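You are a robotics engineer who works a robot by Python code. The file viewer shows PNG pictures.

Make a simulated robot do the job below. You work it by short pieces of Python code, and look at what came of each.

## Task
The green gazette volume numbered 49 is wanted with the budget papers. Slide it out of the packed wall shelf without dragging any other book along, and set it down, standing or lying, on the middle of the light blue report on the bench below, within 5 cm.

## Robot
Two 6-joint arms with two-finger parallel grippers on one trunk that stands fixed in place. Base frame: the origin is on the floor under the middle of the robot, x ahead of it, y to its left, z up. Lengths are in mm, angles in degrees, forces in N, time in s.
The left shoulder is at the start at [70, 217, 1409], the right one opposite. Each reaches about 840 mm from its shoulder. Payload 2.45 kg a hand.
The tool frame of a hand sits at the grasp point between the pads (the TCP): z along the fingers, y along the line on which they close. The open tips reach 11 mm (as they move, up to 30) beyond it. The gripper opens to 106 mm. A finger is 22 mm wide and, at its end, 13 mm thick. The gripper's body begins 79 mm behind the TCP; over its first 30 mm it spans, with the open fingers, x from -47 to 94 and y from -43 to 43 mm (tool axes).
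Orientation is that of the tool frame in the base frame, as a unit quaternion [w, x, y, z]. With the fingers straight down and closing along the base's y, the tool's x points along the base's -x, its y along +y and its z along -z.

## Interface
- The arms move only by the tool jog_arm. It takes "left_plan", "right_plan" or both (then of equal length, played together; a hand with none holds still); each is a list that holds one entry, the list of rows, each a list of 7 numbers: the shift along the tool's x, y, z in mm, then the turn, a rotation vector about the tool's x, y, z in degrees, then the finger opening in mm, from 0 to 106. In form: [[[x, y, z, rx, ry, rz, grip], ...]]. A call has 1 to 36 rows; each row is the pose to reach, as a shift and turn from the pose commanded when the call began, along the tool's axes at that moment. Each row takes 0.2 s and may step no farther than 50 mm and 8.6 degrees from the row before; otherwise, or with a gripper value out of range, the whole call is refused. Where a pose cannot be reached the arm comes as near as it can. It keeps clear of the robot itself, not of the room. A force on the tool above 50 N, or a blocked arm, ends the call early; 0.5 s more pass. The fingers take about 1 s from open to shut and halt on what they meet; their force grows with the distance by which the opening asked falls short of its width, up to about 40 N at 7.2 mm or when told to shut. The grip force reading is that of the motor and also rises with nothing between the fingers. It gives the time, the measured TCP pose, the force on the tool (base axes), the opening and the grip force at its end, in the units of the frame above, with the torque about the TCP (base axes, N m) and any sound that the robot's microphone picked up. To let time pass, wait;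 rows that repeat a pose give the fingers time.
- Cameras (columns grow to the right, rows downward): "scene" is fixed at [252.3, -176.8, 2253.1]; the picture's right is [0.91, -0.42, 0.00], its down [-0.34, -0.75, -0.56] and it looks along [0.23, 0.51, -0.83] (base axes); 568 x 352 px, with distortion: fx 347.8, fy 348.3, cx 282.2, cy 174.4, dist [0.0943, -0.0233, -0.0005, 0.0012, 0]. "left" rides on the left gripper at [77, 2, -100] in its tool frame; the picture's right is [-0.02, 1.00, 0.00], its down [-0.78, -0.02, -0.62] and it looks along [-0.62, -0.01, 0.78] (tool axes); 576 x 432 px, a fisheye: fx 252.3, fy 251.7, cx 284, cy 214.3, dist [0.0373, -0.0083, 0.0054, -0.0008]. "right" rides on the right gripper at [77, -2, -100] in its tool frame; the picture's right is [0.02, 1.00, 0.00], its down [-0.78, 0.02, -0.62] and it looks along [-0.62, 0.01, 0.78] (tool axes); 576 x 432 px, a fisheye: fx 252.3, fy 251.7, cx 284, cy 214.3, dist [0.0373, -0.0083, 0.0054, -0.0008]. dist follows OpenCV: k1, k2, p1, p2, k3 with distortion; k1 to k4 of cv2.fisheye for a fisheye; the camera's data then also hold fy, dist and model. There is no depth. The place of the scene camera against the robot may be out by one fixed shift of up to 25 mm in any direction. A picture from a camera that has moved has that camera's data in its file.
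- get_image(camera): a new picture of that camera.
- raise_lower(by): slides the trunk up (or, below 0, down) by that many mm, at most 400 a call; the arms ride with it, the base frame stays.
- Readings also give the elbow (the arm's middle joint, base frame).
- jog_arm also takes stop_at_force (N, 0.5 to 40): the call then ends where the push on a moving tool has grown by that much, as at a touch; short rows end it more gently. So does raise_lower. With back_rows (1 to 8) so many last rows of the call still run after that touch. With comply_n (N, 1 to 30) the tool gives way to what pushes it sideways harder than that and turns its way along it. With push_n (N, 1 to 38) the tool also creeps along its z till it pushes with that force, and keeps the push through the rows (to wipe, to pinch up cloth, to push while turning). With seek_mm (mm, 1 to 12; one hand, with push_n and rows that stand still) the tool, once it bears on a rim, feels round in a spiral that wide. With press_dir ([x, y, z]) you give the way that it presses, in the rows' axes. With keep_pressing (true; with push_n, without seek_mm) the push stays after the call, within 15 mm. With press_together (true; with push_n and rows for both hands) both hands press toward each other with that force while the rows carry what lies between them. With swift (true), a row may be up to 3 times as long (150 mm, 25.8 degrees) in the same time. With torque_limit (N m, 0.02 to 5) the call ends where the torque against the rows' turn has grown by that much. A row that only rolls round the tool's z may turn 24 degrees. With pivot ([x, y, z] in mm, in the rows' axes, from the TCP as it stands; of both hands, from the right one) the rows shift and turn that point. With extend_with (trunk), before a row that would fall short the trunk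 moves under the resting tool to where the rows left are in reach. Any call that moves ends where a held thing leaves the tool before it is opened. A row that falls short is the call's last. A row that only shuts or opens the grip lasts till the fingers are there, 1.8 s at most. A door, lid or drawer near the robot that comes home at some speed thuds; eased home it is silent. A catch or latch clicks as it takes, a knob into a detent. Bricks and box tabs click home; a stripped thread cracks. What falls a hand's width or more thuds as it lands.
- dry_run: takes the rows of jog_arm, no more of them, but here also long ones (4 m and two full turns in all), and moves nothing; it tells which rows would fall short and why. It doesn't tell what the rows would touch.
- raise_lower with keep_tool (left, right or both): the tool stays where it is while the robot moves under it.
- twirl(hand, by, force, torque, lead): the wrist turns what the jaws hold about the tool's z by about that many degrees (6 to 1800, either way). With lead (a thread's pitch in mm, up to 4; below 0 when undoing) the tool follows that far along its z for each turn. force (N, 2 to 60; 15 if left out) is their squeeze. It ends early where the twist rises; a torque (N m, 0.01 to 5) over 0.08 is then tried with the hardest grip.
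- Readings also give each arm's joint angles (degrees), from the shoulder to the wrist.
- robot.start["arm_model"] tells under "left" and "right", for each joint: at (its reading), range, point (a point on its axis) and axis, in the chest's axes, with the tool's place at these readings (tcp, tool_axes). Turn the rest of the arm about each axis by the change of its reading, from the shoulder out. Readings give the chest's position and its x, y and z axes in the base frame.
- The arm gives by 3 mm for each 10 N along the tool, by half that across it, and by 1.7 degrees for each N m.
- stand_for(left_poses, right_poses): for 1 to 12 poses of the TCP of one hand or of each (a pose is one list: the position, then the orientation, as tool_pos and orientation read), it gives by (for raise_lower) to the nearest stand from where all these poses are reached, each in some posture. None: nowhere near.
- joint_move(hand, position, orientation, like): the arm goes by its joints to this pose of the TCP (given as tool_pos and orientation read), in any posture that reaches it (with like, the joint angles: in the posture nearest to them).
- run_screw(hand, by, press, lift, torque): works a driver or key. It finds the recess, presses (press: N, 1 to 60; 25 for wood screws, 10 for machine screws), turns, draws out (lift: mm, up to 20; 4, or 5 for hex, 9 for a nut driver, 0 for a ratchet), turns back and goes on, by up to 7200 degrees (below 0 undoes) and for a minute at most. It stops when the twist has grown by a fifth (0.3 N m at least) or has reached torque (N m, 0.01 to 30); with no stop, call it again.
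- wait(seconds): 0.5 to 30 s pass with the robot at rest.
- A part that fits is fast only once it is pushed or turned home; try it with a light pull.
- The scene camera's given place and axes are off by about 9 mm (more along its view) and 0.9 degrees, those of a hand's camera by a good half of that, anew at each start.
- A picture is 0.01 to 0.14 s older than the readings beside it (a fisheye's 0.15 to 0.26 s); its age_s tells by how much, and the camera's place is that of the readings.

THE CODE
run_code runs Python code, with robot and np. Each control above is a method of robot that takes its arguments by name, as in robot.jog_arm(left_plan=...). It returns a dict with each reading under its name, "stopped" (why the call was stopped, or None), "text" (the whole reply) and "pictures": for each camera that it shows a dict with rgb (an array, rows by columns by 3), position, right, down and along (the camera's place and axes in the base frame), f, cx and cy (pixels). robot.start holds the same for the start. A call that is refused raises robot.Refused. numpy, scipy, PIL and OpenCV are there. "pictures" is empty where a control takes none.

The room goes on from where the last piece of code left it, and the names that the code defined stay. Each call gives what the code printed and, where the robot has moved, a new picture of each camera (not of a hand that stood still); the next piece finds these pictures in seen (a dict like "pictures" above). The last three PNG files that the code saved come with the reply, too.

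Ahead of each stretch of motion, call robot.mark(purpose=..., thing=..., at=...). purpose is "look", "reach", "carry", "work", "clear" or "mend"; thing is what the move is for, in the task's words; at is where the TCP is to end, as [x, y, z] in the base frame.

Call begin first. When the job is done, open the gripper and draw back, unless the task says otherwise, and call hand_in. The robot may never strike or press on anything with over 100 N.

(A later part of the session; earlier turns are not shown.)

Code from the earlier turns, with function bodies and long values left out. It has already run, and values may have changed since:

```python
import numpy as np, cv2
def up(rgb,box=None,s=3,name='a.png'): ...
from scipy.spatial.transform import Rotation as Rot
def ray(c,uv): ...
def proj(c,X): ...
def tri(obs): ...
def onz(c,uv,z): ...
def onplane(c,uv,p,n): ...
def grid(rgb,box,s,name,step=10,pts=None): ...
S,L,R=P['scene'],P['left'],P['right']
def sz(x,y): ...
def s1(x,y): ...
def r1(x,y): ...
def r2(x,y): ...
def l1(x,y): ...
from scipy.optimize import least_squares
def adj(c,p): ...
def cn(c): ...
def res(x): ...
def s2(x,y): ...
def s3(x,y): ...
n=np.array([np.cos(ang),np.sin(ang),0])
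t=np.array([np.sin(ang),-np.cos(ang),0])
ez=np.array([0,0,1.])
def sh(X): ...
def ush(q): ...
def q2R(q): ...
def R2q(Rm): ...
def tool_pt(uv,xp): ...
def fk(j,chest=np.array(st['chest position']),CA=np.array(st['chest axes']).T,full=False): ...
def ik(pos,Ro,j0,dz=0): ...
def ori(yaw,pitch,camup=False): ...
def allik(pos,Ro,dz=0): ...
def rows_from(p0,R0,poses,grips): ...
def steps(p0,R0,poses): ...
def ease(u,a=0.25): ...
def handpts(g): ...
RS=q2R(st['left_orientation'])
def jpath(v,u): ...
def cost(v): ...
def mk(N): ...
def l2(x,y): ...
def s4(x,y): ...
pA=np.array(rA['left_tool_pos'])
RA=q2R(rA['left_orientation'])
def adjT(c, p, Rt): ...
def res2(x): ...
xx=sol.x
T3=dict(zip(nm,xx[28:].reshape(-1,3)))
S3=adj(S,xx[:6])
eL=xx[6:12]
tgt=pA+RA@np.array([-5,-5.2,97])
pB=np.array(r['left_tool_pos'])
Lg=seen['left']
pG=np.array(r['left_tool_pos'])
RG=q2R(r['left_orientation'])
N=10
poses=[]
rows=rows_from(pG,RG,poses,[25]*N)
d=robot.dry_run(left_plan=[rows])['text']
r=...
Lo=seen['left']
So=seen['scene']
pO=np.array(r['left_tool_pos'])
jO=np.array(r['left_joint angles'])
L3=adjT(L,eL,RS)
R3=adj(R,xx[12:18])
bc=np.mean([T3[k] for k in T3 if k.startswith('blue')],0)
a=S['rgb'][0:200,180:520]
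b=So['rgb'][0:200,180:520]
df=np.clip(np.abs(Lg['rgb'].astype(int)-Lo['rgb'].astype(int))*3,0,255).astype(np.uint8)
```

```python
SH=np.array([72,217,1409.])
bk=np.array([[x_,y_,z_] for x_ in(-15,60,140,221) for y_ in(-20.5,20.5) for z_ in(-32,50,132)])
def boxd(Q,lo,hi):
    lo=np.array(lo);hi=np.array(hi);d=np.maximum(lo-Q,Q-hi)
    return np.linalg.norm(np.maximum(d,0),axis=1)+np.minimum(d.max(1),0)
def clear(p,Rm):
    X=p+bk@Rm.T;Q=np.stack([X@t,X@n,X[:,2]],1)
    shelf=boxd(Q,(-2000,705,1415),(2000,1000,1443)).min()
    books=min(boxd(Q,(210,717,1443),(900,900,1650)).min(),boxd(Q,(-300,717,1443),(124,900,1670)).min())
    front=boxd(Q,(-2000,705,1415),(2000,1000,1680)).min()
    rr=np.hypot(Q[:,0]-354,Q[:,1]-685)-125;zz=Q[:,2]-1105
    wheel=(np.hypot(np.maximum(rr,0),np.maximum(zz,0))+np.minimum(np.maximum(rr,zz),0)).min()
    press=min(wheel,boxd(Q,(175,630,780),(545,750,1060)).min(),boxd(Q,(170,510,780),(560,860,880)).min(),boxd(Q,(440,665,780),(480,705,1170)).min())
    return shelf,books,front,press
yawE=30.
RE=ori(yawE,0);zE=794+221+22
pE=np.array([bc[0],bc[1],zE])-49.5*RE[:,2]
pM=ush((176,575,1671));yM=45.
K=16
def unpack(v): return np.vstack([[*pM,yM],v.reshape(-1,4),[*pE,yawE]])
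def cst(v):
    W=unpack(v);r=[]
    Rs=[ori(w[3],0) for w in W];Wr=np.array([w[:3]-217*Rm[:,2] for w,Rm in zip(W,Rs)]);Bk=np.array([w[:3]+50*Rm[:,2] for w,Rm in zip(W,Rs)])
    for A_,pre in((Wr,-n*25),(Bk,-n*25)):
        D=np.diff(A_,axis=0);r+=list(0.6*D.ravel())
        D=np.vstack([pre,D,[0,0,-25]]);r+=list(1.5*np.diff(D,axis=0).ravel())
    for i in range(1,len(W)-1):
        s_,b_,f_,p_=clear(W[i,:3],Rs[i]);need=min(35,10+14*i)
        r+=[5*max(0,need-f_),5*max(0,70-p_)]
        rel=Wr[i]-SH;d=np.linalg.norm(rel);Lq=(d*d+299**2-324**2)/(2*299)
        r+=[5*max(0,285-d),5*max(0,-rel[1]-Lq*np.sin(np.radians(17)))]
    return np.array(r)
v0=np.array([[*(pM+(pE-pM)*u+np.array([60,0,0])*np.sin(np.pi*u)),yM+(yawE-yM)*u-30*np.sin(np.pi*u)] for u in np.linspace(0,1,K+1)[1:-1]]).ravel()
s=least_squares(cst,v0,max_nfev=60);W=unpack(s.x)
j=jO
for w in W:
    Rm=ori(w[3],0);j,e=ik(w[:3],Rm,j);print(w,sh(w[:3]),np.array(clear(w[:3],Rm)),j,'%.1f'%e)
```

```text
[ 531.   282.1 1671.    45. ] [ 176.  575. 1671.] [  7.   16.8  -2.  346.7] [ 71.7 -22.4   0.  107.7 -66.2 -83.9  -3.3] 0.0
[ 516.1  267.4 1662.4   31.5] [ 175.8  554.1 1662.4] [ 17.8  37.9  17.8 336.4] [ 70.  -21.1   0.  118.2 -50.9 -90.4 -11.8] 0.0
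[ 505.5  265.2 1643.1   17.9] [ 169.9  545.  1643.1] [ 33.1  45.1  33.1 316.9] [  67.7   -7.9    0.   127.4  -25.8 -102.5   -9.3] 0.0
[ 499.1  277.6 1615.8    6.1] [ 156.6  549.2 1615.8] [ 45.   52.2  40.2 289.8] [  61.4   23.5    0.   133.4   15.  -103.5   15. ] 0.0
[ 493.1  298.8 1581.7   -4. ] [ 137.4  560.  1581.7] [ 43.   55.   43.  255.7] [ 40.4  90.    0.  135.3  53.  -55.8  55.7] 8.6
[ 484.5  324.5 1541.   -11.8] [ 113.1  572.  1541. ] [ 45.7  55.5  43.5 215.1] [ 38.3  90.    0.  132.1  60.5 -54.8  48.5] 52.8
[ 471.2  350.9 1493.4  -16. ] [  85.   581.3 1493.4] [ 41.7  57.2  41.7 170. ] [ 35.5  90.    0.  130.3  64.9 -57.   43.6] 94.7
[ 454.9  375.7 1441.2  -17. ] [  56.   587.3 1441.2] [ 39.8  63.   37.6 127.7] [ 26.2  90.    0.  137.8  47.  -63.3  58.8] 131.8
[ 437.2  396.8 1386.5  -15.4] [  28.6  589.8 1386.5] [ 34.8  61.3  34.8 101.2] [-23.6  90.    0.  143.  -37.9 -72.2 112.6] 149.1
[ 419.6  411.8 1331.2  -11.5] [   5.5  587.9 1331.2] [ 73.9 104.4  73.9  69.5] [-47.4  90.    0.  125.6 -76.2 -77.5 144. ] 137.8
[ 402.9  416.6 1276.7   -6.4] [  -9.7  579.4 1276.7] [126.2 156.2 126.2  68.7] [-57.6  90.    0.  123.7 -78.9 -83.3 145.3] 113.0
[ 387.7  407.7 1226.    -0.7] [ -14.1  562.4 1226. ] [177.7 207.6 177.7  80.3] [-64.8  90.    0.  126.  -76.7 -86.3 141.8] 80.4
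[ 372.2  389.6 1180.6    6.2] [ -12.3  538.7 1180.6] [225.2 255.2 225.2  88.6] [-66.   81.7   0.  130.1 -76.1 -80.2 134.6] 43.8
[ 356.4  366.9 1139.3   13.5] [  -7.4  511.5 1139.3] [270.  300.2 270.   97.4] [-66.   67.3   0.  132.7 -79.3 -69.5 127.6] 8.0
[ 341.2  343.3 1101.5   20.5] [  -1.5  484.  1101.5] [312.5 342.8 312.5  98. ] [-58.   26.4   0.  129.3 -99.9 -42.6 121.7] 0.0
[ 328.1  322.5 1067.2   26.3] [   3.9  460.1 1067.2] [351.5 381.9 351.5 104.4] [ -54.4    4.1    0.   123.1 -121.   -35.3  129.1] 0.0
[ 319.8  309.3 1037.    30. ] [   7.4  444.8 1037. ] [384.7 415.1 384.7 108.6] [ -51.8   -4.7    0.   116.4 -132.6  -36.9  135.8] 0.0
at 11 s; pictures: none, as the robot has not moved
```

```python
pM=pO.copy();yM=45.;K=22
def cst(v):
    W=unpack(v);r=[]
    Rs=[ori(w[3],0) for w in W];Wr=np.array([w[:3]-217*Rm[:,2] for w,Rm in zip(W,Rs)]);Bk=np.array([w[:3]+50*Rm[:,2] for w,Rm in zip(W,Rs)])
    for A_,pre in((Wr,-n*25),(Bk,-n*25)):
        D=np.diff(A_,axis=0);r+=list(0.6*D.ravel())
        D=np.vstack([pre,D,[0,0,-25]]);r+=list(2*np.diff(D,axis=0).ravel())
    for i in range(1,len(W)-1):
        s_,b_,f_,p_=clear(W[i,:3],Rs[i])
        r+=[6*max(0,min(35,4+2.5*i*i*.5)-s_),6*max(0,min(35,10+5*i)-b_),5*max(0,65-p_)]
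        r.append(6*max(0,35-f_) if i>5 else 0)
        rel=Wr[i]-SH;d=np.linalg.norm(rel);Lq=(d*d+299**2-324**2)/(2*299)
        r+=[5*max(0,290-d),5*max(0,-rel[1]-Lq*np.sin(np.radians(17))),5*max(0,rel[1]-Lq*np.sin(np.radians(25)))]
        r.append(4*max(0,W[i,2]-1674))
    return np.array(r)
key=np.array([[*pO,45],[*ush((170,560,1673)),35],[540,250,1620,10],[570,240,1450,3],[520,300,1300,15],[400,320,1130,28],[*pE,yawE]])
ku=np.array([0,.18,.3,.5,.66,.85,1]);uu=np.linspace(0,1,K+1)[1:-1]
v0=np.stack([np.interp(uu,ku,key[:,i]) for i in range(4)],1).ravel()
s=least_squares(cst,v0,max_nfev=60);W=unpack(s.x)
j=jO
for w in W:
    Rm=ori(w[3],0);j,e=ik(w[:3],Rm,j);print(w,sh(w[:3]),np.array(clear(w[:3],Rm)),j,'%.1f'%e)
```

```text
[ 577.6  322.5 1669.8   45. ] [ 180.4  636.5 1669.8] [  5.8   9.1 -63.5 344.9] [ 73.3 -10.    0.  100.3 -54.9 -84.1   3.5] 0.0
[ 552.3  309.3 1672.9   44.5] [ 171.8  609.3 1672.9] [  8.9  16.6 -36.4 349. ] [ 72.9 -13.9   0.  104.8 -57.9 -85.6  -0.6] 0.0
[ 528.9  296.3 1675.2   42. ] [ 164.5  583.5 1675.2] [ 11.2  18.2 -11.4 351.4] [ 72.7 -17.3   0.  109.8 -58.3 -87.4  -5.5] 0.0
[ 516.8  278.7 1672.6   35.4] [ 168.4  562.5 1672.6] [ 12.4  27.8   8.9 347.1] [ 72.1 -19.5   0.  115.1 -53.6 -90.1 -10. ] 0.0
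[ 515.1  261.7 1658.5   27.8] [ 179.1  549.3 1658.5] [ 23.5  37.3  23.5 332.5] [ 69.5 -20.1   0.  120.3 -46.3 -92.6 -12.7] 0.0
[ 520.1  246.2 1634.9   21. ] [ 193.7  541.8 1634.9] [ 34.3  46.3  34.3 299.7] [ 64.7 -20.2   0.  125.1 -38.9 -93.3 -13.6] 0.0
[ 530.   233.2 1604.3   15.6] [ 209.8  539.6 1604.3] [ 45.6  52.3  40.3 260.1] [ 58.1 -20.2   0.  128.9 -32.3 -91.6 -13.5] 0.0
[ 542.3  221.9 1569.1   11.2] [ 226.6  540.4 1569.1] [ 43.6  55.6  43.6 218. ] [ 50.3 -20.    0.  131.8 -26.1 -87.8 -13. ] 0.0
[ 554.9  211.8 1531.8    7.5] [ 242.6  542.1 1531.8] [ 51.3  57.7  45.7 175.8] [ 42.2 -19.5   0.  133.7 -20.4 -82.6 -12.6] 0.0
[ 565.7  202.8 1494.8    4.5] [ 256.6  543.4 1494.8] [ 47.9  59.9  47.9 136.8] [ 34.3 -18.9   0.  134.6 -15.3 -76.6 -12.5] 0.0
[ 573.3  196.  1460.3    2.5] [ 266.8  544.  1460.3] [ 51.9  61.8  49.8 104.7] [ 27.3 -18.5   0.  134.8 -11.4 -70.6 -12.9] 0.0
[ 576.8  193.8 1430.2    1.9] [ 270.8  544.9 1430.2] [49.7 61.7 49.7 84.1] [ 21.4 -18.7   0.  134.9  -9.5 -64.9 -13.5] 0.0
[ 575.2  200.3 1405.8    3.9] [ 265.1  548.4 1405.8] [43.7 59.9 43.7 79.8] [ 16.2 -19.7   0.  135.3 -10.6 -59.7 -13.8] 0.0
[ 566.8  222.7 1386.6   10.2] [ 243.3  558.3 1386.6] [29.8 56.6 29.8 60.6] [ 11.7 -21.7   0.  136.2 -17.1 -54.5 -11.7] 0.0
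[ 550.7  272.5 1370.1   24.5] [ 196.7  582.1 1370.1] [29.9 58.  29.9 44.1] [  8.5 -22.4   0.  135.8 -35.  -49.3  -0.2] 0.0
[ 518.8  319.7 1341.6   39.3] [ 140.8  592.9 1341.6] [58.4 86.9 58.4 60.6] [  3.3 -21.9   0.  135.1 -55.9 -46.9  17.4] 0.0
[ 483.5  345.8 1302.1   48.3] [  97.4  586.4 1302.1] [ 97.9 125.9  97.9  63.6] [ -4.7 -20.6   0.  135.  -70.  -46.3  33.6] 0.0
[ 449.8  355.1 1255.4   51.4] [  67.   569.1 1255.4] [144.6 173.2 144.6  93.7] [-15.1 -19.8   0.  135.3 -78.9 -43.9  48.3] 0.0
[ 417.   353.3 1206.7   49.8] [  45.   544.7 1206.7] [195.2 224.8 195.2 118.7] [-27.1 -18.3   0.  135.2 -86.2 -39.4  64. ] 0.0
[ 385.6  344.3 1158.5   45.2] [  29.2  516.1 1158.5] [248.1 278.2 248.1 125.8] [-38.4 -15.    0.  133.4 -96.2 -35.1  83.2] 0.0
[ 357.1  331.5 1112.8   39.3] [  18.1  486.9 1112.8] [299.5 329.7 299.5 119. ] [ -46.7  -10.7    0.   129.1 -109.8  -33.4  104.8] 0.0
[ 333.9  318.4 1071.5   33.7] [  11.   461.2 1071.5] [346.5 376.9 346.5 113.1] [ -51.1   -7.     0.   123.  -123.4  -34.5  123.7] 0.0
[ 319.8  309.3 1037.    30. ] [   7.4  444.8 1037. ] [384.7 415.1 384.7 108.6] [ -51.8   -4.7    0.   116.4 -132.6  -36.9  135.8] 0.0
at 11 s; pictures: none, as the robot has not moved
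```

```python
def cst2(v):
    W=unpack(v);r=[]
    Rs=[ori(w[3],0) for w in W];Wr=np.array([w[:3]-217*Rm[:,2] for w,Rm in zip(W,Rs)]);Bk=np.array([w[:3]+50*Rm[:,2] for w,Rm in zip(W,Rs)])
    for A_,pre in((Wr,-n*25),(Bk,-n*25)):
        D=np.diff(A_,axis=0);r+=list(0.6*D.ravel())
        D=np.vstack([pre,D,[0,0,-25]]);r+=list(2.5*np.diff(D,axis=0).ravel())
    r+=list(4*np.diff(W[:,3]))
    for i in range(1,len(W)-1):
        s_,b_,f_,p_=clear(W[i,:3],Rs[i])
        r+=[8*max(0,min(35,4+2.5*i*i*.5)-s_),8*max(0,min(35,10+5*i)-b_),8*max(0,60-p_)]
        r.append(8*max(0,35-f_) if i>5 else 0)
        rel=Wr[i]-SH;d=np.linalg.norm(rel);Lq=(d*d+299**2-324**2)/(2*299)
        r+=[8*max(0,272-d),8*max(0,-rel[1]-Lq*np.sin(np.radians(17))),8*max(0,rel[1]-Lq*np.sin(np.radians(40)))]
        r.append(4*max(0,W[i,2]-1674))
    return np.array(r)
key=np.array([[*pO,45],[*ush((170,560,1673)),35],[510,260,1620,15],[540,260,1450,3],[500,310,1300,10],[400,330,1130,22],[*pE,yawE]])
v0=np.stack([np.interp(uu,ku,key[:,i]) for i in range(4)],1).ravel()
s=least_squares(cst2,v0,max_nfev=80);W2=unpack(s.x)
j=jO
for w in W2:
    Rm=ori(w[3],0);j,e=ik(w[:3],Rm,j);print(w,sh(w[:3]),np.array(clear(w[:3],Rm)),j,'%.1f'%e)
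```

```text
[ 577.6  322.5 1669.8   45. ] [ 180.4  636.5 1669.8] [  5.8   9.1 -63.5 344.9] [ 73.3 -10.    0.  100.3 -54.9 -84.1   3.5] 0.0
[ 552.4  309.2 1672.9   44.3] [ 172.   609.3 1672.9] [  8.9  16.  -36.5 349. ] [ 72.9 -13.8   0.  104.9 -57.6 -85.7  -0.7] 0.0
[ 528.7  296.7 1675.4   41.9] [ 164.1  583.6 1675.4] [ 11.4  18.5 -11.5 351.7] [ 72.8 -17.2   0.  109.9 -58.1 -87.5  -5.5] 0.0
[ 515.3  280.4 1673.8   35.9] [ 166.1  562.6 1673.8] [ 13.2  27.4   8.8 348.5] [ 72.3 -19.4   0.  115.  -54.  -90.2 -10.1] 0.0
[ 511.4  264.7 1662.1   28.6] [ 174.5  548.8 1662.1] [ 23.8  40.   23.8 336.1] [ 70.3 -19.8   0.  120.1 -47.  -93.  -12.9] 0.0
[ 513.4  249.5 1642.3   21.3] [ 186.6  539.4 1642.3] [ 36.5  48.5  36.5 310.3] [ 66.5 -19.2   0.  125.  -38.9 -95.1 -13.8] 0.0
[ 519.   235.4 1616.3   14.2] [ 200.6  533.4 1616.3] [ 51.6  59.7  47.7 274.5] [ 61.2 -16.8   0.  129.5 -28.9 -96.5 -12.7] 0.0
[ 526.6  223.4 1585.9    7.2] [ 214.4  530.3 1585.9] [ 57.9  69.8  57.8 237.4] [ 54.7 -11.5   0.  133.3 -16.7 -96.4  -8.8] 0.0
[ 534.6  214.6 1552.5    0.8] [ 226.3  529.8 1552.5] [ 66.4  78.3  66.3 201.4] [ 47.3  -2.7   0.  136.2  -2.8 -93.4  -2. ] 0.0
[ 541.9  210.8 1517.2   -4.7] [ 234.2  532.3 1517.2] [ 73.2  83.8  71.8 168.3] [ 38.9   9.6   0.  137.9  10.7 -85.9   6.8] 0.0
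[ 547.7  214.1 1480.8   -8.6] [ 235.9  538.7 1480.8] [ 71.4  83.4  71.4 139.9] [ 29.8  24.1   0.  138.6  20.5 -73.9  16.2] 0.0
[ 551.2  228.  1444.2   -9.4] [ 228.5  551.  1444.2] [ 62.6  72.5  60.5 118.2] [ 19.8  39.6   0.  138.7  23.  -60.2  27.7] 0.0
[ 551.4  257.5 1407.7   -4.9] [ 207.8  572.  1407.7] [32.4 48.8 32.4 81.7] [  8.7  55.3   0.  139.1  13.  -50.7  47.3] 0.0
[ 546.7  310.8 1372.2    8.5] [ 166.8  606.3 1372.2] [27.8 55.8 27.8 46.2] [  0.2  59.1   0.  139.1  -5.  -56.5  62.1] 0.0
[ 525.8  363.2 1338.2   23.3] [ 115.   628.6 1338.2] [61.8 92.2 61.8 57.2] [ -6.4  55.9   0.  138.8 -19.5 -66.6  67.9] 0.0
[ 497.   393.6 1302.3   33. ] [  73.1  629.7 1302.3] [ 97.7 125.7  97.7  58.6] [-13.7  52.6   0.  138.7 -30.8 -72.3  72.4] 0.0
[ 467.7  401.9 1263.7   37.2] [  46.5  614.9 1263.7] [136.3 164.3 136.3  90.4] [-21.9  47.4   0.  138.8 -41.3 -72.4  76.2] 0.0
[ 437.2  395.6 1224.    38.2] [  29.4  588.9 1224. ] [176.  204.  176.  109.6] [-30.4  37.6   0.  138.7 -53.1 -66.4  78.7] 0.0
[ 406.7  380.2 1183.6   37.3] [  18.8  556.4 1183.6] [217.  245.9 217.  118.2] [-38.5  24.1   0.  137.3 -67.1 -55.1  82.7] 0.0
[ 377.6  360.1 1143.4   35.5] [  12.4  521.6 1143.4] [261.4 291.3 261.4 120.5] [-45.3  11.2   0.  134.  -84.  -43.3  92.6] 0.0
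[ 351.8  339.  1104.5   33.3] [   9.   488.5 1104.5] [307.  337.2 307.  114.3] [ -50.     1.9    0.   129.  -104.2  -36.1  108.9] 0.0
[ 331.6  320.7 1068.5   31.3] [   7.7  461.2 1068.5] [349.5 379.8 349.5 111.3] [ -52.2   -3.1    0.   122.8 -122.3  -34.9  125.5] 0.0
[ 319.8  309.3 1037.    30. ] [   7.4  444.8 1037. ] [384.7 415.1 384.7 108.6] [ -51.8   -4.7    0.   116.4 -132.6  -36.9  135.8] 0.0
at 11 s; pictures: none, as the robot has not moved
```

```python
from scipy.interpolate import CubicSpline
Wb=0.8*W+0.2*W2
Wb[-1,2]=794+221+20
seg=np.sqrt((np.diff(Wb[:,:3],axis=0)**2).sum(1)+(4*np.diff(Wb[:,3]))**2);ss=np.concatenate([[0],np.cumsum(seg)]);ss/=ss[-1]
cs=CubicSpline(ss,Wb,bc_type='natural')
N=36;poses=[];j=jO
R45=ori(45,0);dR=R45.T@RG
for i in range(1,N+1):
    w=cs(float(ease(i/N,0.14)));Rm=ori(w[3],0);poses.append((w[:3],Rm@dR));j,e=ik(w[:3],Rm,j)
    print(i,sh(w[:3]),'%.0f'%w[3],np.array(clear(w[:3],Rm)),j,'%.1f'%e)
print(steps(pO,RG,poses))
rowsC=rows_from(pO,RG,poses,[25]*N)
print(robot.dry_run(left_plan=[rowsC])['text'])
```

```text
1 [ 179.4  633.3 1670.2] 45 [  6.2  10.  -60.3 345.4] [ 73.2 -10.4   0.  100.8 -55.3 -84.3   3. ] 0.0
2 [ 176.5  623.9 1671.3] 45 [  7.3  12.7 -50.9 346.8] [ 73.1 -11.8   0.  102.3 -56.4 -84.8   1.7] 0.0
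3 [ 171.5  608.1 1673. ] 44 [  9.   16.8 -35.3 349.2] [ 72.9 -14.    0.  105.  -57.9 -85.7  -0.8] 0.0
4 [ 165.   587.  1675.1] 43 [ 11.1  18.8 -14.8 351.5] [ 72.7 -16.9   0.  109.1 -58.5 -87.1  -4.8] 0.0
5 [ 166.2  566.6 1674.2] 37 [ 11.3  23.1   4.9 349.1] [ 72.4 -19.2   0.  113.9 -55.1 -89.4  -9.2] 0.0
6 [ 174.7  552.6 1664.5] 30 [ 19.6  38.2  19.6 338.5] [ 70.6 -20.    0.  118.7 -48.7 -92.  -12.1] 0.0
7 [ 185.8  544.2 1647.3] 24 [ 30.3  42.3  30.3 317.6] [ 67.3 -20.    0.  123.1 -42.1 -93.5 -13.4] 0.0
8 [ 198.5  539.6 1625.1] 19 [ 39.5  50.   38.  286.6] [ 62.7 -19.9   0.  126.8 -35.9 -93.5 -13.6] 0.0
9 [ 211.4  538.2 1599.7] 14 [ 46.1  54.9  42.9 254.3] [ 57.2 -19.3   0.  129.8 -30.1 -92.1 -13.2] 0.0
10 [ 224.1  538.4 1572.6] 10 [ 46.3  58.3  46.3 221.9] [ 51.2 -18.4   0.  132.2 -24.4 -89.6 -12.4] 0.0
11 [ 236.1  539.3 1544.3] 7 [ 50.2  61.   49.  189.8] [ 45.  -17.    0.  133.9 -18.9 -86.3 -11.3] 0.0
12 [ 247.   540.5 1514.9] 4 [ 52.7  63.3  51.3 158.4] [ 38.7 -15.1   0.  135.1 -13.5 -82.1 -10.2] 0.0
13 [ 256.3  541.9 1484.5] 2 [ 53.3  65.3  53.3 128.6] [ 32.3 -12.9   0.  135.7  -8.6 -77.2  -9.1] 0.0
14 [ 262.3  543.8 1452.1] -0 [ 58.4  65.7  53.7 102. ] [ 25.8 -10.5   0.  136.   -4.5 -71.5  -8. ] 0.0
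15 [ 259.5  548.9 1419.5] 0 [47.6 60.2 47.6 86.7] [ 19.1  -8.7   0.  136.3  -3.6 -65.3  -6.7] 0.0
16 [ 245.5  558.  1395.8] 5 [33.5 55.5 33.5 69.8] [ 14.1  -8.3   0.  136.9  -7.5 -60.4  -4.4] 0.0
17 [ 226.7  568.6 1383.1] 10 [23.4 53.1 23.4 57.1] [ 11.1  -9.1   0.  137.3 -14.2 -57.5  -1.4] 0.0
18 [ 207.2  579.2 1374.4] 16 [25.6 55.  25.6 48.4] [  9.3  -9.6   0.  137.3 -21.5 -55.7   2.5] 0.0
19 [ 187.4  588.6 1366.6] 22 [33.4 61.4 33.4 40.6] [  7.9 -10.    0.  137.1 -29.  -54.5   7.1] 0.0
20 [ 166.6  595.6 1357.5] 28 [42.5 70.5 42.5 32.6] [  6.2 -10.2   0.  136.8 -36.7 -53.7  12.2] 0.0
21 [ 144.9  599.6 1345.7] 34 [54.3 84.5 54.3 47.5] [  3.9 -10.3   0.  136.6 -44.2 -53.1  17.9] 0.0
22 [ 123.1  600.1 1330.5] 39 [69.5 97.5 69.5 52.6] [  0.9 -10.3   0.  136.5 -51.5 -52.6  24.2] 0.0
23 [ 102.   597.  1311.4] 43 [ 88.6 116.6  88.6  57.7] [ -3.1 -10.2   0.  136.5 -58.3 -52.   31.1] 0.0
24 [  82.7  590.  1288.3] 47 [111.7 139.7 111.7  73.7] [ -8.2 -10.3   0.  136.5 -64.3 -50.9  38.3] 0.0
25 [  66.2  579.1 1261.9] 48 [138.1 166.1 138.1  91.4] [-14.3 -10.6   0.  136.6 -69.7 -48.8  46.1] 0.0
26 [  52.5  565.5 1234.4] 49 [165.8 194.5 165.8 106.1] [-21.  -11.    0.  136.5 -74.7 -45.9  54.3] 0.0
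27 [  41.5  550.  1207. ] 48 [194.3 223.6 194.3 118.9] [-27.8 -11.1   0.  136.2 -79.9 -42.5  63.3] 0.0
28 [  32.7  533.4 1180.3] 46 [223.2 253.  223.2 123.4] [-34.2 -10.8   0.  135.3 -86.  -39.1  73.3] 0.0
29 [  25.5  516.4 1154.2] 43 [252.1 282.1 252.1 124.7] [-39.9 -10.1   0.  133.6 -93.3 -36.3  84.6] 0.0
30 [  19.7  499.2 1128.5] 40 [281.  311.2 281.  122.1] [ -44.7   -9.     0.   131.2 -102.   -34.5   96.7] 0.0
31 [  14.9  481.7 1103.2] 37 [310.1 340.4 310.1 116.7] [ -48.5   -7.8    0.   128.1 -111.5  -33.7  109.3] 0.0
32 [  11.4  466.5 1080.2] 34 [336.6 366.9 336.6 113.9] [ -50.8   -6.6    0.   124.6 -120.1  -34.1  120.2] 0.0
33 [   9.4  456.3 1061.1] 32 [358.  388.4 358.  111.5] [ -51.6   -5.7    0.   121.2 -126.1  -35.1  127.7] 0.0
34 [   8.3  449.8 1046.7] 31 [373.8 404.2 373.8 109.9] [ -51.7   -5.1    0.   118.3 -129.9  -36.2  132.5] 0.0
35 [   7.6  446.  1037.9] 30 [383.4 413.8 383.4 108.9] [ -51.6   -4.8    0.   116.5 -132.1  -36.9  135.2] 0.0
36 [   7.4  444.8 1035. ] 30 [386.6 417.  386.6 108.6] [ -51.6   -4.7    0.   115.9 -132.8  -37.1  136. ] 0.0
(np.float64(33.639567750124854), np.float64(6.98066179728307))
left hand would fall short: row 9, 10, 11, 12, 13, 14, 15, 16, 17, 18, 19, 20, 21, 22, 23, 24, 25, 26, 27, 28, 29, 30, 31, 32, 33, 34, 35, 36 (row 9: the arm would meet the robot's body; short by 25.0 mm and 4.0 degrees; another posture of the arm reaches the last pose; with extend_with the robot looks for a place from which the rows are in reach)
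at 11 s; pictures: scene
```

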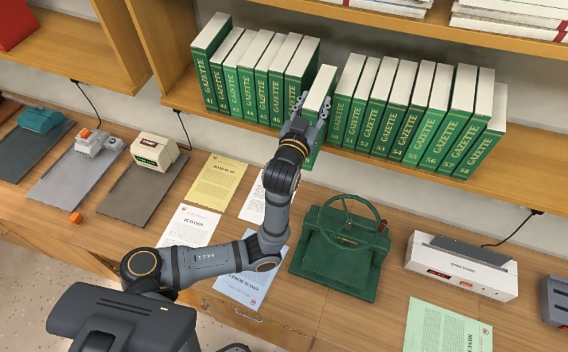

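```python
def mkrows(Wb,N=36,a=0.14,verbose=False):
    seg=np.sqrt((np.diff(Wb[:,:3],axis=0)**2).sum(1)+(4*np.diff(Wb[:,3]))**2);ss=np.concatenate([[0],np.cumsum(seg)]);ss/=ss[-1]
    cs=CubicSpline(ss,Wb,bc_type='natural');poses=[];j=jO;J=[];CL=[]
    for i in range(1,N+1):
        w=cs(float(ease(i/N,a)));Rm=ori(w[3],0);poses.append((w[:3],Rm@dR));j,e=ik(w[:3],Rm,j);J.append(j);CL.append(clear(w[:3],Rm))
        if verbose: print(i,sh(w[:3]),'%.0f'%w[3],np.array(CL[-1]),j,'%.1f'%e)
    return rows_from(pO,RG,poses,[25]*N),poses,np.array(J),np.array(CL)
import re
for f in(0.5,0.75,1.0):
    Wb=(1-f)*W+f*W2
    rows,poses,J,CL=mkrows(Wb);d=robot.dry_run(left_plan=[rows])['text'];print(f,d)
    m=re.search(r'\(row (\d+)',d)
    if m: k=int(m.group(1));print(J[k-2],J[k-1])
```

```text
0.5 every row is in reach
0.75 every row is in reach
1.0 every row is in reach
at 11 s; pictures: scene
```

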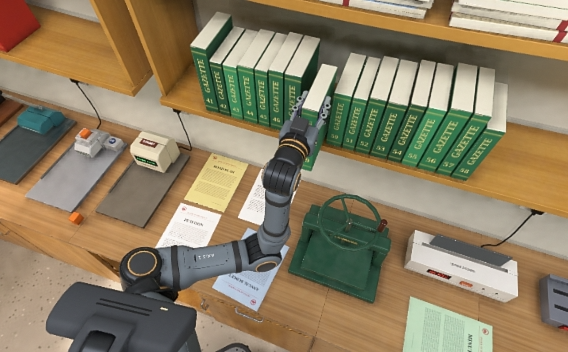

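```python
Wb=0.4*W+0.6*W2;Wb[-1,2]=794+221+20
rowsC,poses,J,CL=mkrows(Wb,verbose=True);print(steps(pO,RG,poses));print(np.abs(np.diff(J,axis=0)).max(0))
print(robot.dry_run(left_plan=[rowsC])['text'])
pe,Re=poses[-1]
ext=poses[1::2]+[(pe-ez*15,Re),(pe-ez*30,Re)]+[(pe-ez*20-Re[:,2]*20*k+ez*8*k*k*.5,Re) for k in(1,2,3,4,5)]
print(robot.dry_run(left_plan=[rows_from(pO,RG,ext,[25]*len(ext))])['text'])
```

```text
1 [ 179.4  633.3 1670.2] 45 [  6.2  10.  -60.3 345.4] [ 73.2 -10.4   0.  100.8 -55.2 -84.3   3. ] 0.0
2 [ 176.6  623.9 1671.2] 45 [  7.2  12.6 -50.9 346.7] [ 73.1 -11.8   0.  102.3 -56.3 -84.8   1.6] 0.0
3 [ 171.5  608.2 1673. ] 44 [  9.   16.5 -35.4 349.2] [ 72.9 -14.    0.  105.  -57.8 -85.7  -0.8] 0.0
4 [ 164.9  587.1 1675.1] 42 [ 11.1  18.8 -14.8 351.5] [ 72.8 -16.8   0.  109.1 -58.4 -87.2  -4.8] 0.0
5 [ 165.6  566.3 1674.5] 37 [ 11.7  23.5   5.1 349.4] [ 72.5 -19.1   0.  113.9 -55.1 -89.5  -9.2] 0.0
6 [ 173.5  552.  1665. ] 30 [ 20.2  39.3  20.1 339. ] [ 70.8 -19.9   0.  118.8 -48.7 -92.2 -12.3] 0.0
7 [ 184.1  543.2 1648.3] 24 [ 31.3  43.3  31.3 319.4] [ 67.6 -19.8   0.  123.3 -41.9 -94.  -13.6] 0.0
8 [ 196.1  537.9 1627.3] 18 [ 41.   52.1  40.1 289.4] [ 63.3 -19.1   0.  127.1 -35.1 -94.6 -13.6] 0.0
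9 [ 208.2  535.3 1603.5] 13 [ 51.1  58.8  46.8 258.6] [ 58.2 -17.6   0.  130.3 -27.9 -94.3 -12.6] 0.0
10 [ 219.8  534.3 1577.9] 9 [ 52.3  64.3  52.3 228. ] [ 52.7 -14.9   0.  132.9 -20.3 -93.  -10.7] 0.0
11 [ 230.5  534.5 1550.8] 4 [ 57.1  68.9  56.9 197.8] [ 46.7 -11.    0.  135.  -12.4 -90.6  -7.8] 0.0
12 [ 239.6  535.7 1522.4] 1 [ 63.6  72.6  60.6 168.6] [ 40.4  -5.8   0.  136.4  -4.4 -86.7  -4.2] 0.0
13 [ 246.2  538.2 1492.3] -3 [ 62.7  74.7  62.7 141. ] [ 33.8   0.6   0.  137.3   3.  -81.1   0. ] 0.0
14 [ 248.3  543.1 1460.1] -5 [ 62.8  73.   61.  116.4] [ 26.8   7.8   0.  137.8   8.6 -73.9   4.7] 0.0
15 [ 242.4  552.  1428.7] -4 [ 51.4  63.4  51.4 101.5] [ 19.8  14.7   0.  138.1   9.9 -66.5  10. ] 0.0
16 [ 228.6  564.3 1404.1] -1 [34.  51.8 34.  78.1] [ 14.1  18.9   0.  138.5   6.  -61.7  15.6] 0.0
17 [ 212.2  577.  1387.8] 4 [18.9 48.1 18.9 61.8] [ 10.4  20.1   0.  138.7  -0.6 -60.   20. ] 0.0
18 [ 194.2  589.  1376.1] 10 [23.9 52.5 23.9 50.1] [  8.   19.6   0.  138.8  -8.  -59.9  23.6] 0.0
19 [ 175.1  599.4 1365.6] 16 [34.4 62.4 34.4 39.6] [  5.9  19.    0.  138.7 -15.3 -60.4  27.1] 0.0
20 [ 154.9  607.7 1355. ] 22 [45.  73.  45.  30.1] [  3.7  18.5   0.  138.6 -22.3 -61.2  30.8] 0.0
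21 [ 133.9  613.3 1342.9] 27 [57.1 86.7 57.1 46. ] [  1.3  17.8   0.  138.5 -29.3 -62.1  34.6] 0.0
22 [ 112.4  615.6 1328.2] 33 [71.8 99.8 71.8 49.4] [ -1.7  17.2   0.  138.4 -36.1 -62.8  38.8] 0.0
23 [  91.5  613.6 1309.5] 37 [ 90.5 118.5  90.5  53.9] [ -5.7  16.5   0.  138.3 -42.7 -63.   43.5] 0.0
24 [  72.2  606.6 1286.7] 41 [113.3 141.3 113.3  73.1] [-10.8  15.3   0.  138.4 -49.1 -62.2  48.8] 0.0
25 [  56.1  594.8 1261. ] 43 [139.  167.  139.   93.6] [-16.9  13.3   0.  138.4 -55.4 -59.8  54.4] 0.0
26 [  43.4  579.4 1234. ] 43 [166.  194.1 166.  107.7] [-23.4  10.5   0.  138.3 -61.8 -55.9  60.4] 0.0
27 [  33.6  561.8 1207.2] 43 [193.1 222.  193.1 116.2] [-29.9   7.2   0.  137.7 -68.6 -50.9  67.2] 0.0
28 [  26.1  543.1 1180.9] 42 [221.  250.5 221.  120.7] [-36.    3.9   0.  136.5 -76.3 -45.5  75.2] 0.0
29 [  20.2  523.7 1155.1] 40 [249.5 279.4 249.5 122.4] [-41.3   0.8   0.  134.6 -85.5 -40.5  84.9] 0.0
30 [  15.7  504.4 1129.5] 38 [278.7 308.8 278.7 120.6] [-45.7  -1.6   0.  132.  -96.1 -36.8  96.3] 0.0
31 [  12.2  484.9 1104. ] 35 [308.3 338.6 308.3 115.5] [ -49.1   -3.4    0.   128.6 -107.9  -34.7  108.8] 0.0
32 [   9.8  468.1 1080.9] 33 [335.5 365.8 335.5 113.2] [ -51.2   -4.4    0.   124.9 -118.4  -34.3  120. ] 0.0
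33 [   8.5  456.9 1061.6] 32 [357.4 387.8 357.4 111.2] [ -51.9   -4.7    0.   121.3 -125.4  -35.1  127.8] 0.0
34 [   7.9  450.  1046.9] 31 [373.6 403.9 373.6 109.7] [ -51.9   -4.7    0.   118.4 -129.7  -36.2  132.5] 0.0
35 [   7.5  446.1 1038. ] 30 [383.3 413.7 383.3 108.9] [ -51.7   -4.7    0.   116.5 -132.   -36.9  135.2] 0.0
36 [   7.4  444.8 1035. ] 30 [386.6 417.  386.6 108.6] [ -51.6   -4.7    0.   115.9 -132.8  -37.1  136. ] 0.0
(np.float64(33.596319587281116), np.float64(6.979840429568107))
[ 7.1  7.3  0.   4.9 11.8  7.4 12.6]
every row is in reach
left hand would fall short: row 23, 24, 25 (row 23: the arm would meet the robot's body; short by 25.0 mm and 0.0 degrees; no clear posture reaches the last pose from here; with extend_with the robot looks for a place from which the rows are in reach)
at 11 s; pictures: scene
```

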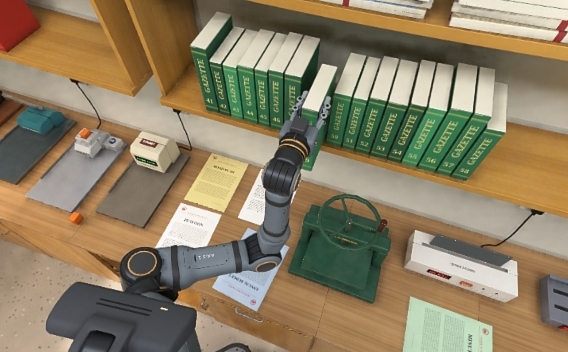

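```python
yawE=22.;RE=ori(yawE,0);pE=np.array([bc[0],bc[1],794+221+20])-49.5*RE[:,2]
K=24
def cst3(v):
    W=unpack(v);r=[]
    Rs=[ori(w[3],0) for w in W];Wr=np.array([w[:3]-217*Rm[:,2] for w,Rm in zip(W,Rs)]);Bk=np.array([w[:3]+50*Rm[:,2] for w,Rm in zip(W,Rs)])
    for A_,pre in((Wr,-n*25),(Bk,-n*25)):
        D=np.diff(A_,axis=0);r+=list(0.6*D.ravel())
        D=np.vstack([pre,D,[0,0,-25]]);r+=list(2.5*np.diff(D,axis=0).ravel())
    r+=list(3*np.diff(W[:,3]))
    for i in range(1,len(W)-1):
        for f in((0,.33,.67) if 9<i<20 else (0,)):
            w=W[i]*(1-f)+W[i+1]*f
            s_,b_,f_,p_=clear(w[:3],ori(w[3],0))
            r+=[8*max(0,min(33,4+2.5*i*i*.5)-s_),8*max(0,min(35,10+5*i)-b_),6*max(0,45-p_)]
            r.append(8*max(0,33-f_) if i>5 else 0)
        rel=Wr[i]-SH;d=np.linalg.norm(rel);Lq=(d*d+299**2-324**2)/(2*299)
        lim=np.interp(W[i,2],[1000,1450,1580,1640],[0,0,12,17])
        r+=[10*max(0,274-d),8*max(0,-rel[1]-Lq*np.sin(np.radians(lim))),8*max(0,rel[1]-Lq*np.sin(np.radians(30)))]
        r.append(4*max(0,W[i,2]-1674))
    return np.array(r)
uu=np.linspace(0,1,K+1)[1:-1]
v0=np.stack([np.interp(uu,np.linspace(0,1,len(Wb)),Wb[:,i]) for i in range(4)],1).ravel()
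s=least_squares(cst3,v0,max_nfev=40);W3=unpack(s.x)
rowsC,poses,J,CL=mkrows(W3,verbose=True);print(steps(pO,RG,poses));print(np.abs(np.diff(J,axis=0)).max(0))
print(robot.dry_run(left_plan=[rowsC])['text'])
pe,Re=poses[-1]
ext=poses[1::2]+[(pe-ez*15,Re),(pe-ez*30,Re)]+[(pe-ez*20-Re[:,2]*12*k+ez*25*k,Re) for k in(1,2,3,4,5)]
print(robot.dry_run(left_plan=[rows_from(pO,RG,ext,[25]*len(ext))])['text'])
```

```text
1 [ 179.5  633.5 1670.1] 45 [  6.1   9.8 -60.5 345.3] [ 73.2 -10.4   0.  100.8 -55.1 -84.3   3. ] 0.0
2 [ 176.9  624.5 1671. ] 45 [  7.   11.7 -51.6 346.5] [ 73.  -11.6   0.  102.4 -55.8 -84.9   1.6] 0.0
3 [ 172.2  609.6 1672.3] 44 [  8.3  14.7 -37.  348.3] [ 72.8 -13.6   0.  105.2 -56.9 -85.8  -0.8] 0.0
4 [ 165.2  589.5 1672.7] 42 [  8.7  17.5 -17.4 349. ] [ 72.3 -16.2   0.  109.5 -57.3 -87.2  -4.7] 0.0
5 [ 161.3  568.4 1667.3] 38 [  4.5  23.3   3.  342.8] [ 71.  -18.9   0.  115.3 -55.2 -89.2  -9.4] 0.0
6 [ 164.8  554.1 1652.8] 31 [ 17.7  39.3  17.7 327.1] [ 68.3 -20.1   0.  121.2 -49.7 -91.3 -12.9] 0.0
7 [ 171.8  547.9 1632.7] 26 [ 25.9  40.2  25.7 306.7] [ 64.4 -19.5   0.  126.1 -42.9 -93.  -14.1] 0.0
8 [ 180.8  546.1 1609.8] 21 [ 40.   42.2  30.2 283.8] [ 59.7 -17.4   0.  130.  -35.4 -93.8 -13.4] 0.0
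9 [ 190.9  546.3 1584.7] 16 [ 33.1  45.1  33.1 256.6] [ 54.3 -14.9   0.  133.1 -28.2 -93.2 -11.5] 0.0
10 [ 201.4  547.6 1558.4] 13 [ 35.   47.   35.  225.8] [ 48.4 -11.9   0.  135.4 -21.3 -91.2  -8.9] 0.0
11 [ 211.7  549.6 1531.1] 9 [ 43.4  48.2  36.2 195.4] [ 42.2  -8.4   0.  137.  -15.  -87.9  -5.9] 0.0
12 [ 221.4  551.9 1503. ] 7 [ 37.   49.   37.  165.9] [ 35.9  -4.9   0.  137.9  -9.5 -83.4  -2.9] 0.0
13 [ 230.1  554.2 1473.7] 4 [ 37.6  49.6  37.6 138.3] [ 29.6  -1.7   0.  138.3  -5.1 -77.8  -0.4] 0.0
14 [ 236.4  556.  1443.1] 3 [ 40.6  49.7  37.7 115.1] [ 23.1   0.4   0.  138.3  -2.6 -71.5   1.2] 0.0
15 [ 238.3  557.5 1411.1] 2 [36.7 51.6 36.7 85.1] [ 16.5   1.3   0.  138.3  -2.  -64.8   2.1] 0.0
16 [ 230.7  562.3 1381.9] 5 [34.1 61.6 34.1 55.9] [ 10.5   1.3   0.  138.3  -5.  -58.9   3.9] 0.0
17 [ 214.1  573.  1369.1] 10 [33.3 63.7 33.3 43.1] [  7.8   1.    0.  138.3 -11.5 -56.8   7.4] 0.0
18 [ 195.4  584.7 1367.8] 16 [32.2 60.6 32.2 41.8] [  7.5   0.9   0.  138.3 -18.5 -57.4  11.1] 0.0
19 [ 175.8  594.6 1368.5] 21 [31.5 59.5 31.5 42.5] [  7.7   0.8   0.  138.3 -25.2 -58.8  14.5] 0.0
20 [ 155.1  601.8 1364.4] 27 [35.6 63.6 35.6 42.7] [  6.8   0.8   0.  138.3 -31.8 -59.7  18.3] 0.0
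21 [ 134.9  605.  1349.8] 32 [50.2 80.8 50.2 55.7] [  3.7   0.9   0.  138.3 -38.3 -59.   23.2] 0.0
22 [ 116.6  603.7 1328.2] 36 [71.8 99.8 71.8 50.3] [ -0.9   0.9   0.  138.3 -44.3 -57.3  29. ] 0.0
23 [ 100.6  598.3 1302.9] 38 [ 97.1 125.1  97.1  44.7] [ -6.5   0.9   0.  138.3 -49.7 -54.8  35.4] 0.0
24 [  86.8  589.4 1275.7] 40 [124.3 152.3 124.3  55.1] [-12.9   1.2   0.  138.4 -54.4 -51.9  42.3] 0.0
25 [  74.5  577.5 1248.6] 39 [151.4 179.5 151.4  67.1] [-19.6   1.8   0.  138.5 -58.9 -48.5  49.9] 0.0
26 [  63.1  563.5 1222.5] 38 [177.7 206.5 177.7  76.1] [-26.4   2.7   0.  138.4 -63.8 -45.1  58.2] 0.0
27 [  52.6  548.1 1197.3] 37 [204.  233.4 204.   83. ] [-33.    3.8   0.  137.8 -69.6 -41.8  67.5] 0.0
28 [  42.6  532.  1172.8] 35 [230.6 260.4 230.6  88.5] [-39.    4.7   0.  136.6 -76.9 -38.7  78. ] 0.0
29 [  33.3  515.4 1148.7] 32 [257.6 287.6 257.6  92.9] [-44.3   5.5   0.  134.8 -85.6 -36.3  89.5] 0.0
30 [  24.6  498.7 1124.6] 30 [285.  315.2 285.   94.6] [-48.6   6.    0.  132.1 -95.7 -34.7 101.7] 0.0
31 [  16.4  482.  1100.5] 28 [313.  343.3 313.   94.5] [ -52.     6.3    0.   128.8 -106.5  -34.1  114.3] 0.0
32 [   9.7  467.6 1078.5] 25 [338.6 369.  338.6  96.6] [ -54.     6.4    0.   125.1 -116.2  -34.4  125.2] 0.0
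33 [   5.4  457.7 1060.2] 24 [359.4 389.7 359.4  97.7] [ -54.7    6.2    0.   121.7 -123.3  -35.2  132.9] 0.0
34 [   2.8  451.7 1046.3] 23 [374.6 405.  374.6  98.3] [ -54.6    6.     0.   118.8 -127.9  -36.   137.9] 0.0
35 [   1.4  448.2 1037.8] 22 [383.8 414.2 383.8  98.6] [ -54.4    5.9    0.   117.  -130.6  -36.6  140.7] 0.0
36 [   0.9  447.1 1035. ] 22 [386.9 417.3 386.9  98.7] [ -54.4    5.9    0.   116.4 -131.4  -36.9  141.6] 0.0
(np.float64(32.065687305058226), np.float64(6.2272620877140294))
[ 6.8  3.5  0.   5.9 10.8  6.6 12.6]
every row is in reach
left hand would fall short: row 24, 25 (row 24: joint 1 at its end (1 is at the shoulder); short by 27.0 mm and 0.0 degrees; no clear posture reaches the last pose from here; it does with the tool turned by [11.0, -28.0, 0.0] degrees about the base axes; with extend_with the robot looks for a place from which the rows are in reach)
at 11 s; pictures: scene
```

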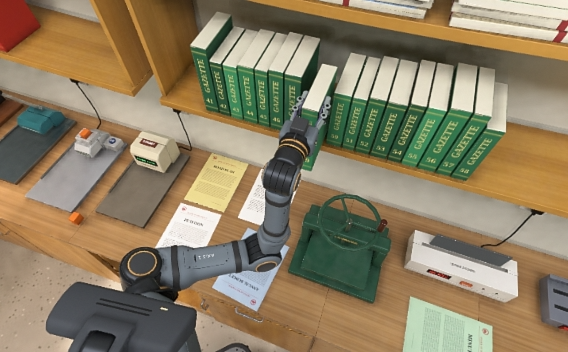

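```python
bump={3:1,4:3,5:7,6:8,7:5,8:2}
posesC=[(p+ez*bump.get(i+1,0),Rm) for i,(p,Rm) in enumerate(poses)]
rowsC=rows_from(pO,RG,posesC,[25]*36)
d=robot.dry_run(left_plan=[rowsC])['text'];print(d)
if 'every row' in d:
    robot.mark(purpose="carry",thing="gazette volume 49 to the middle of the light blue report",at=[float(v) for v in posesC[-1][0]])
    r=robot.jog_arm(left_plan=[rowsC]);print(r['text']);print(sh(np.array(r['left_tool_pos'])),posesC[-1][0])
```

```text
every row is in reach
clock: 19.3
left_tool_pos: [317.8, 313.3, 1034.5]
left_orientation: [0.694, -0.134, 0.694, 0.137]
left_wrist_force: [-0.3, 0.0, -9.6]
left_torque: [-0.17, 0.45, -0.01]
left_opening: 40.8
left_gripper_force: 39.9
left_joint angles: [-54.6, 4.5, 0.0, 116.4, -133.4, -36.7, 142.3]
left_elbow: [-153.3, 240.4, 1215.0]
right_tool_pos: [308.1, -301.5, 1445.8]
right_orientation: [-0.001, 0.0, 1.0, 0.0]
right_wrist_force: [-1.0, 0.1, -0.2]
right_torque: [0.0, 0.01, -0.02]
right_opening: 106.0
right_gripper_force: 0.1
right_joint angles: [24.9, 146.6, 0.0, 121.1, 150.0, -88.3, 16.5]
right_elbow: [-10.2, -383.2, 1645.9]
left joints allow a turn about the tool's z of: [310.0, -30.0]
trunk travel left (down, up): [-881.0, 59.0]
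chest position: [1.9, 0.1, 1409.7]
chest axes: [[1.0, 0.0, -0.0012], [0.0, 1.0, -0.0004], [0.0012, 0.0004, 1.0]]
[   3.2  446.3 1034.5] [ 316.8  315.5 1035. ]
at 19 s; pictures: scene, left
```

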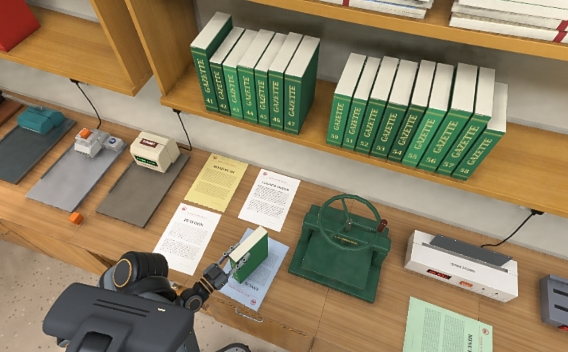

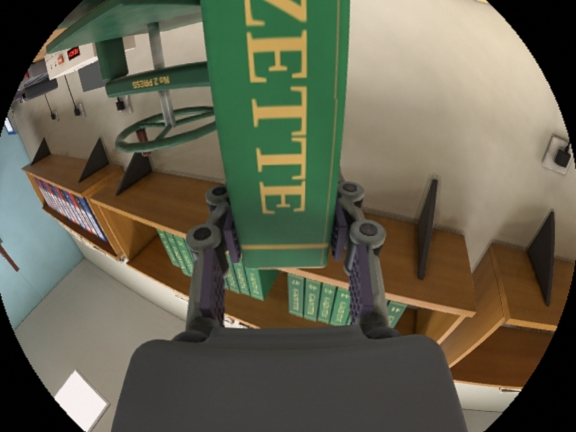

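```python
rC=r;Lc=seen['left'];Sc=seen['scene']
pC=np.array(r['left_tool_pos']);RC=q2R(r['left_orientation']);print(np.round(RC,4).tolist())
def gray(a): return cv2.cvtColor(a,cv2.COLOR_RGB2GRAY)
def feat(a): 
    f=a[:,:,0].astype(np.float32);f=f/np.maximum(a[:,:,1].astype(np.float32),1);return np.clip(f*200,0,255).astype(np.uint8)
g0,g1=feat(Lg['rgb']),feat(Lc['rgb'])
mask=np.zeros_like(g0);mask[8:255,245:322]=255
P0=cv2.goodFeaturesToTrack(cv2.GaussianBlur(g0,(3,3),0),60,0.1,6,mask=mask)
P1,ok,err=cv2.calcOpticalFlowPyrLK(g0,g1,P0,None,winSize=(21,21),maxLevel=2)
Lg3=adjT(Lg,eL,RG);Lc3=adjT(Lc,eL,RC)
Q0=np.array([RG.T@(onplane(Lg3,uv,pG-32*RG[:,2],RG[:,2])-pG) for uv in P0[:,0]])
def rs(v):
    Q=Rot.from_rotvec([0,np.radians(v[0]),0]).apply(Q0)+[v[1],0,v[2]]
    return (proj(Lc3,pC+Q@RC.T)-P1[:,0]).ravel()
s=least_squares(rs,[0,0,0],loss='soft_l1',f_scale=.3);print('tilt, shift',np.round(s.x,2).tolist(),np.abs(s.fun).mean())
Rb=Rot.from_rotvec([0,np.radians(s.x[0]),0]);cor=np.array([[x_,y_,z_] for x_ in(-15,221) for y_ in(-20,20) for z_ in(-32,131)])
Xb=pC+(Rb.apply(cor)+[s.x[1],0,s.x[2]])@RC.T;print(Xb,'centre',Xb.mean(0),'report',bc)
grid(Sc['rgb'],(190,205,310,320),9,'s5.png',10,pts=proj(S3,np.vstack([Xb,bc])))
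```

```text
[[-0.0008, -0.3761, 0.9266], [0.0042, 0.9265, 0.3761], [-1.0, 0.0042, 0.0008]]
tilt, shift [2.14, -0.57, -1.52] 1.3044572752700256
[[ 294.8  282.3 1051.1]
 [ 445.7  343.6 1045.2]
 [ 279.8  319.4 1051.3]
 [ 430.7  380.7 1045.4]
 [ 286.5  280.   815.3]
 [ 437.4  341.3  809.4]
 [ 271.4  317.   815.5]
 [ 422.3  378.3  809.5]] centre [358.6 330.3 930.3] report [362.7 334.  793.9]
at 19 s; pictures: s5.png
```

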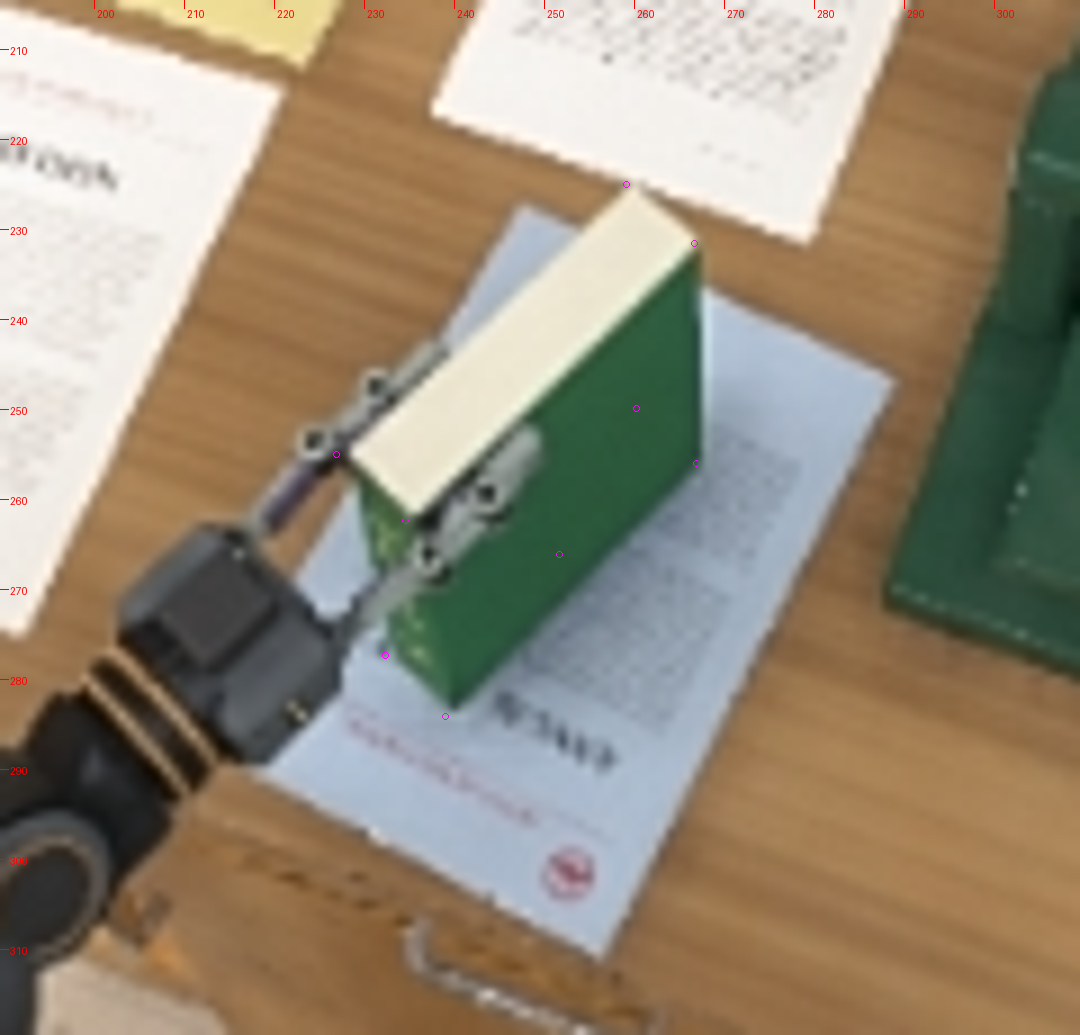

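```python
rows=[];xs=[3,6,9,11,13,14.5,16,17.5,19,20.5,22,23.5,25,26.5,28,29.5,31,32.5,34]
for i,x_ in enumerate(xs):
    w=min(1,(i+1)/3);rows.append([x_,0,0,0,-1.4*w,0,25])
robot.mark(purpose="carry",thing="set gazette volume 49 down on the light blue report",at=[float(pC[0]),float(pC[1]),1014.])
r=robot.jog_arm(left_plan=[rows],stop_at_force=7);print(r['text'])
```

```text
clock: 21.4
left_tool_pos: [317.4, 311.4, 1024.7]
left_orientation: [0.706, -0.133, 0.682, 0.137]
left_wrist_force: [-1.4, -0.3, -4.8]
left_torque: [-0.04, 0.03, 0.02]
left_opening: 40.8
left_gripper_force: 39.9
left_joint angles: [-52.4, 4.0, 0.0, 112.2, -138.0, -39.5, 147.0]
left_elbow: [-148.1, 238.0, 1204.4]
right_tool_pos: [306.8, -302.0, 1445.2]
right_orientation: [-0.001, 0.0, 1.0, 0.0]
right_wrist_force: [0.8, -0.4, 0.4]
right_torque: [0.02, -0.02, 0.01]
right_opening: 106.0
right_gripper_force: 0.1
right_joint angles: [24.9, 146.6, 0.0, 121.1, 150.0, -88.3, 16.6]
right_elbow: [-10.2, -383.2, 1645.9]
left joints allow a turn about the tool's z of: [310.0, -20.0]
trunk travel left (down, up): [-882.0, 58.0]
chest position: [1.1, -0.9, 1409.1]
chest axes: [[1.0, 0.0, -0.0008], [0.0, 1.0, 0.0002], [0.0008, -0.0002, 1.0]]
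stopped in row 8 (left hand): the force on the tool changed by as much as was asked; the commanded pose now lies on the row's line, as far along as the tool got
at 21 s; pictures: scene, left
```

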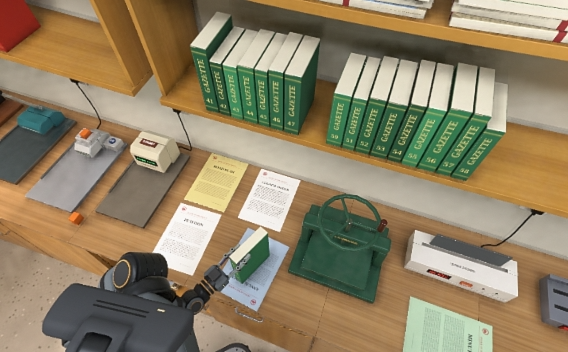

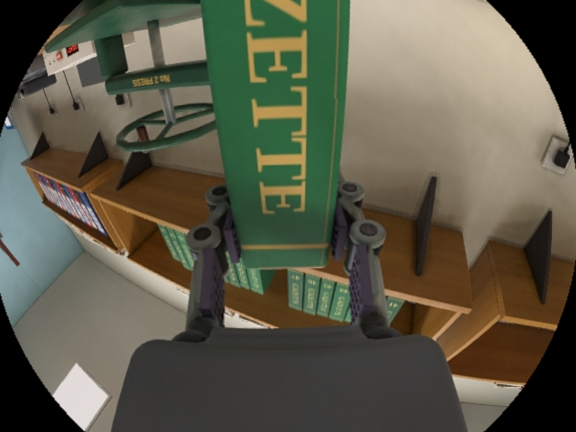

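```python
rD=r;pD=np.array(r['left_tool_pos']);RD=q2R(r['left_orientation'])
print('pitch up',np.degrees(np.arcsin(RD[2,2])),'roll',np.degrees(np.arcsin(RD[2,1])))
def retreat(back,upz,left,pitch,N=8):
    rows=[]
    for i in range(1,N+1):
        u=float(ease(i/N,0.3));rows.append([1-upz*u,left*u*u,-back*u,0,-pitch*u,0,72+34*u])
    return rows
for a in[(80,80,0,20),(80,90,15,20),(70,100,15,20),(90,100,20,25)]:
    rows=retreat(*a);print(a,robot.dry_run(left_plan=[rows])['text'])
    q=rows[-1];print(ik(pD+RD@q[:3],RD@Rot.from_rotvec(np.radians(q[3:6])).as_matrix(),r['left_joint angles']))
```

```text
pitch up 1.970869623919366 roll -0.05316953396785084
(80, 80, 0, 20) every row is in reach
(array([ -62. ,   -3.1,    0. ,  113.5, -160.7,  -63.4,  162.2]), 5.846311900337317e-05)
(80, 90, 15, 20) every row is in reach
(array([ -64.2,    0.9,    0. ,  115.8, -156.1,  -63.9,  160.5]), 4.999467345886774e-05)
(70, 100, 15, 20) every row is in reach
(array([ -64.2,    2.2,    0. ,  118.3, -154.2,  -62. ,  158.7]), 4.509056561214811e-05)
(90, 100, 20, 25) every row is in reach
(array([ -63.7,    2. ,    0. ,  114. , -157. ,  -70.1,  161.3]), 5.332568108202171e-05)
at 21 s; pictures: scene
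```

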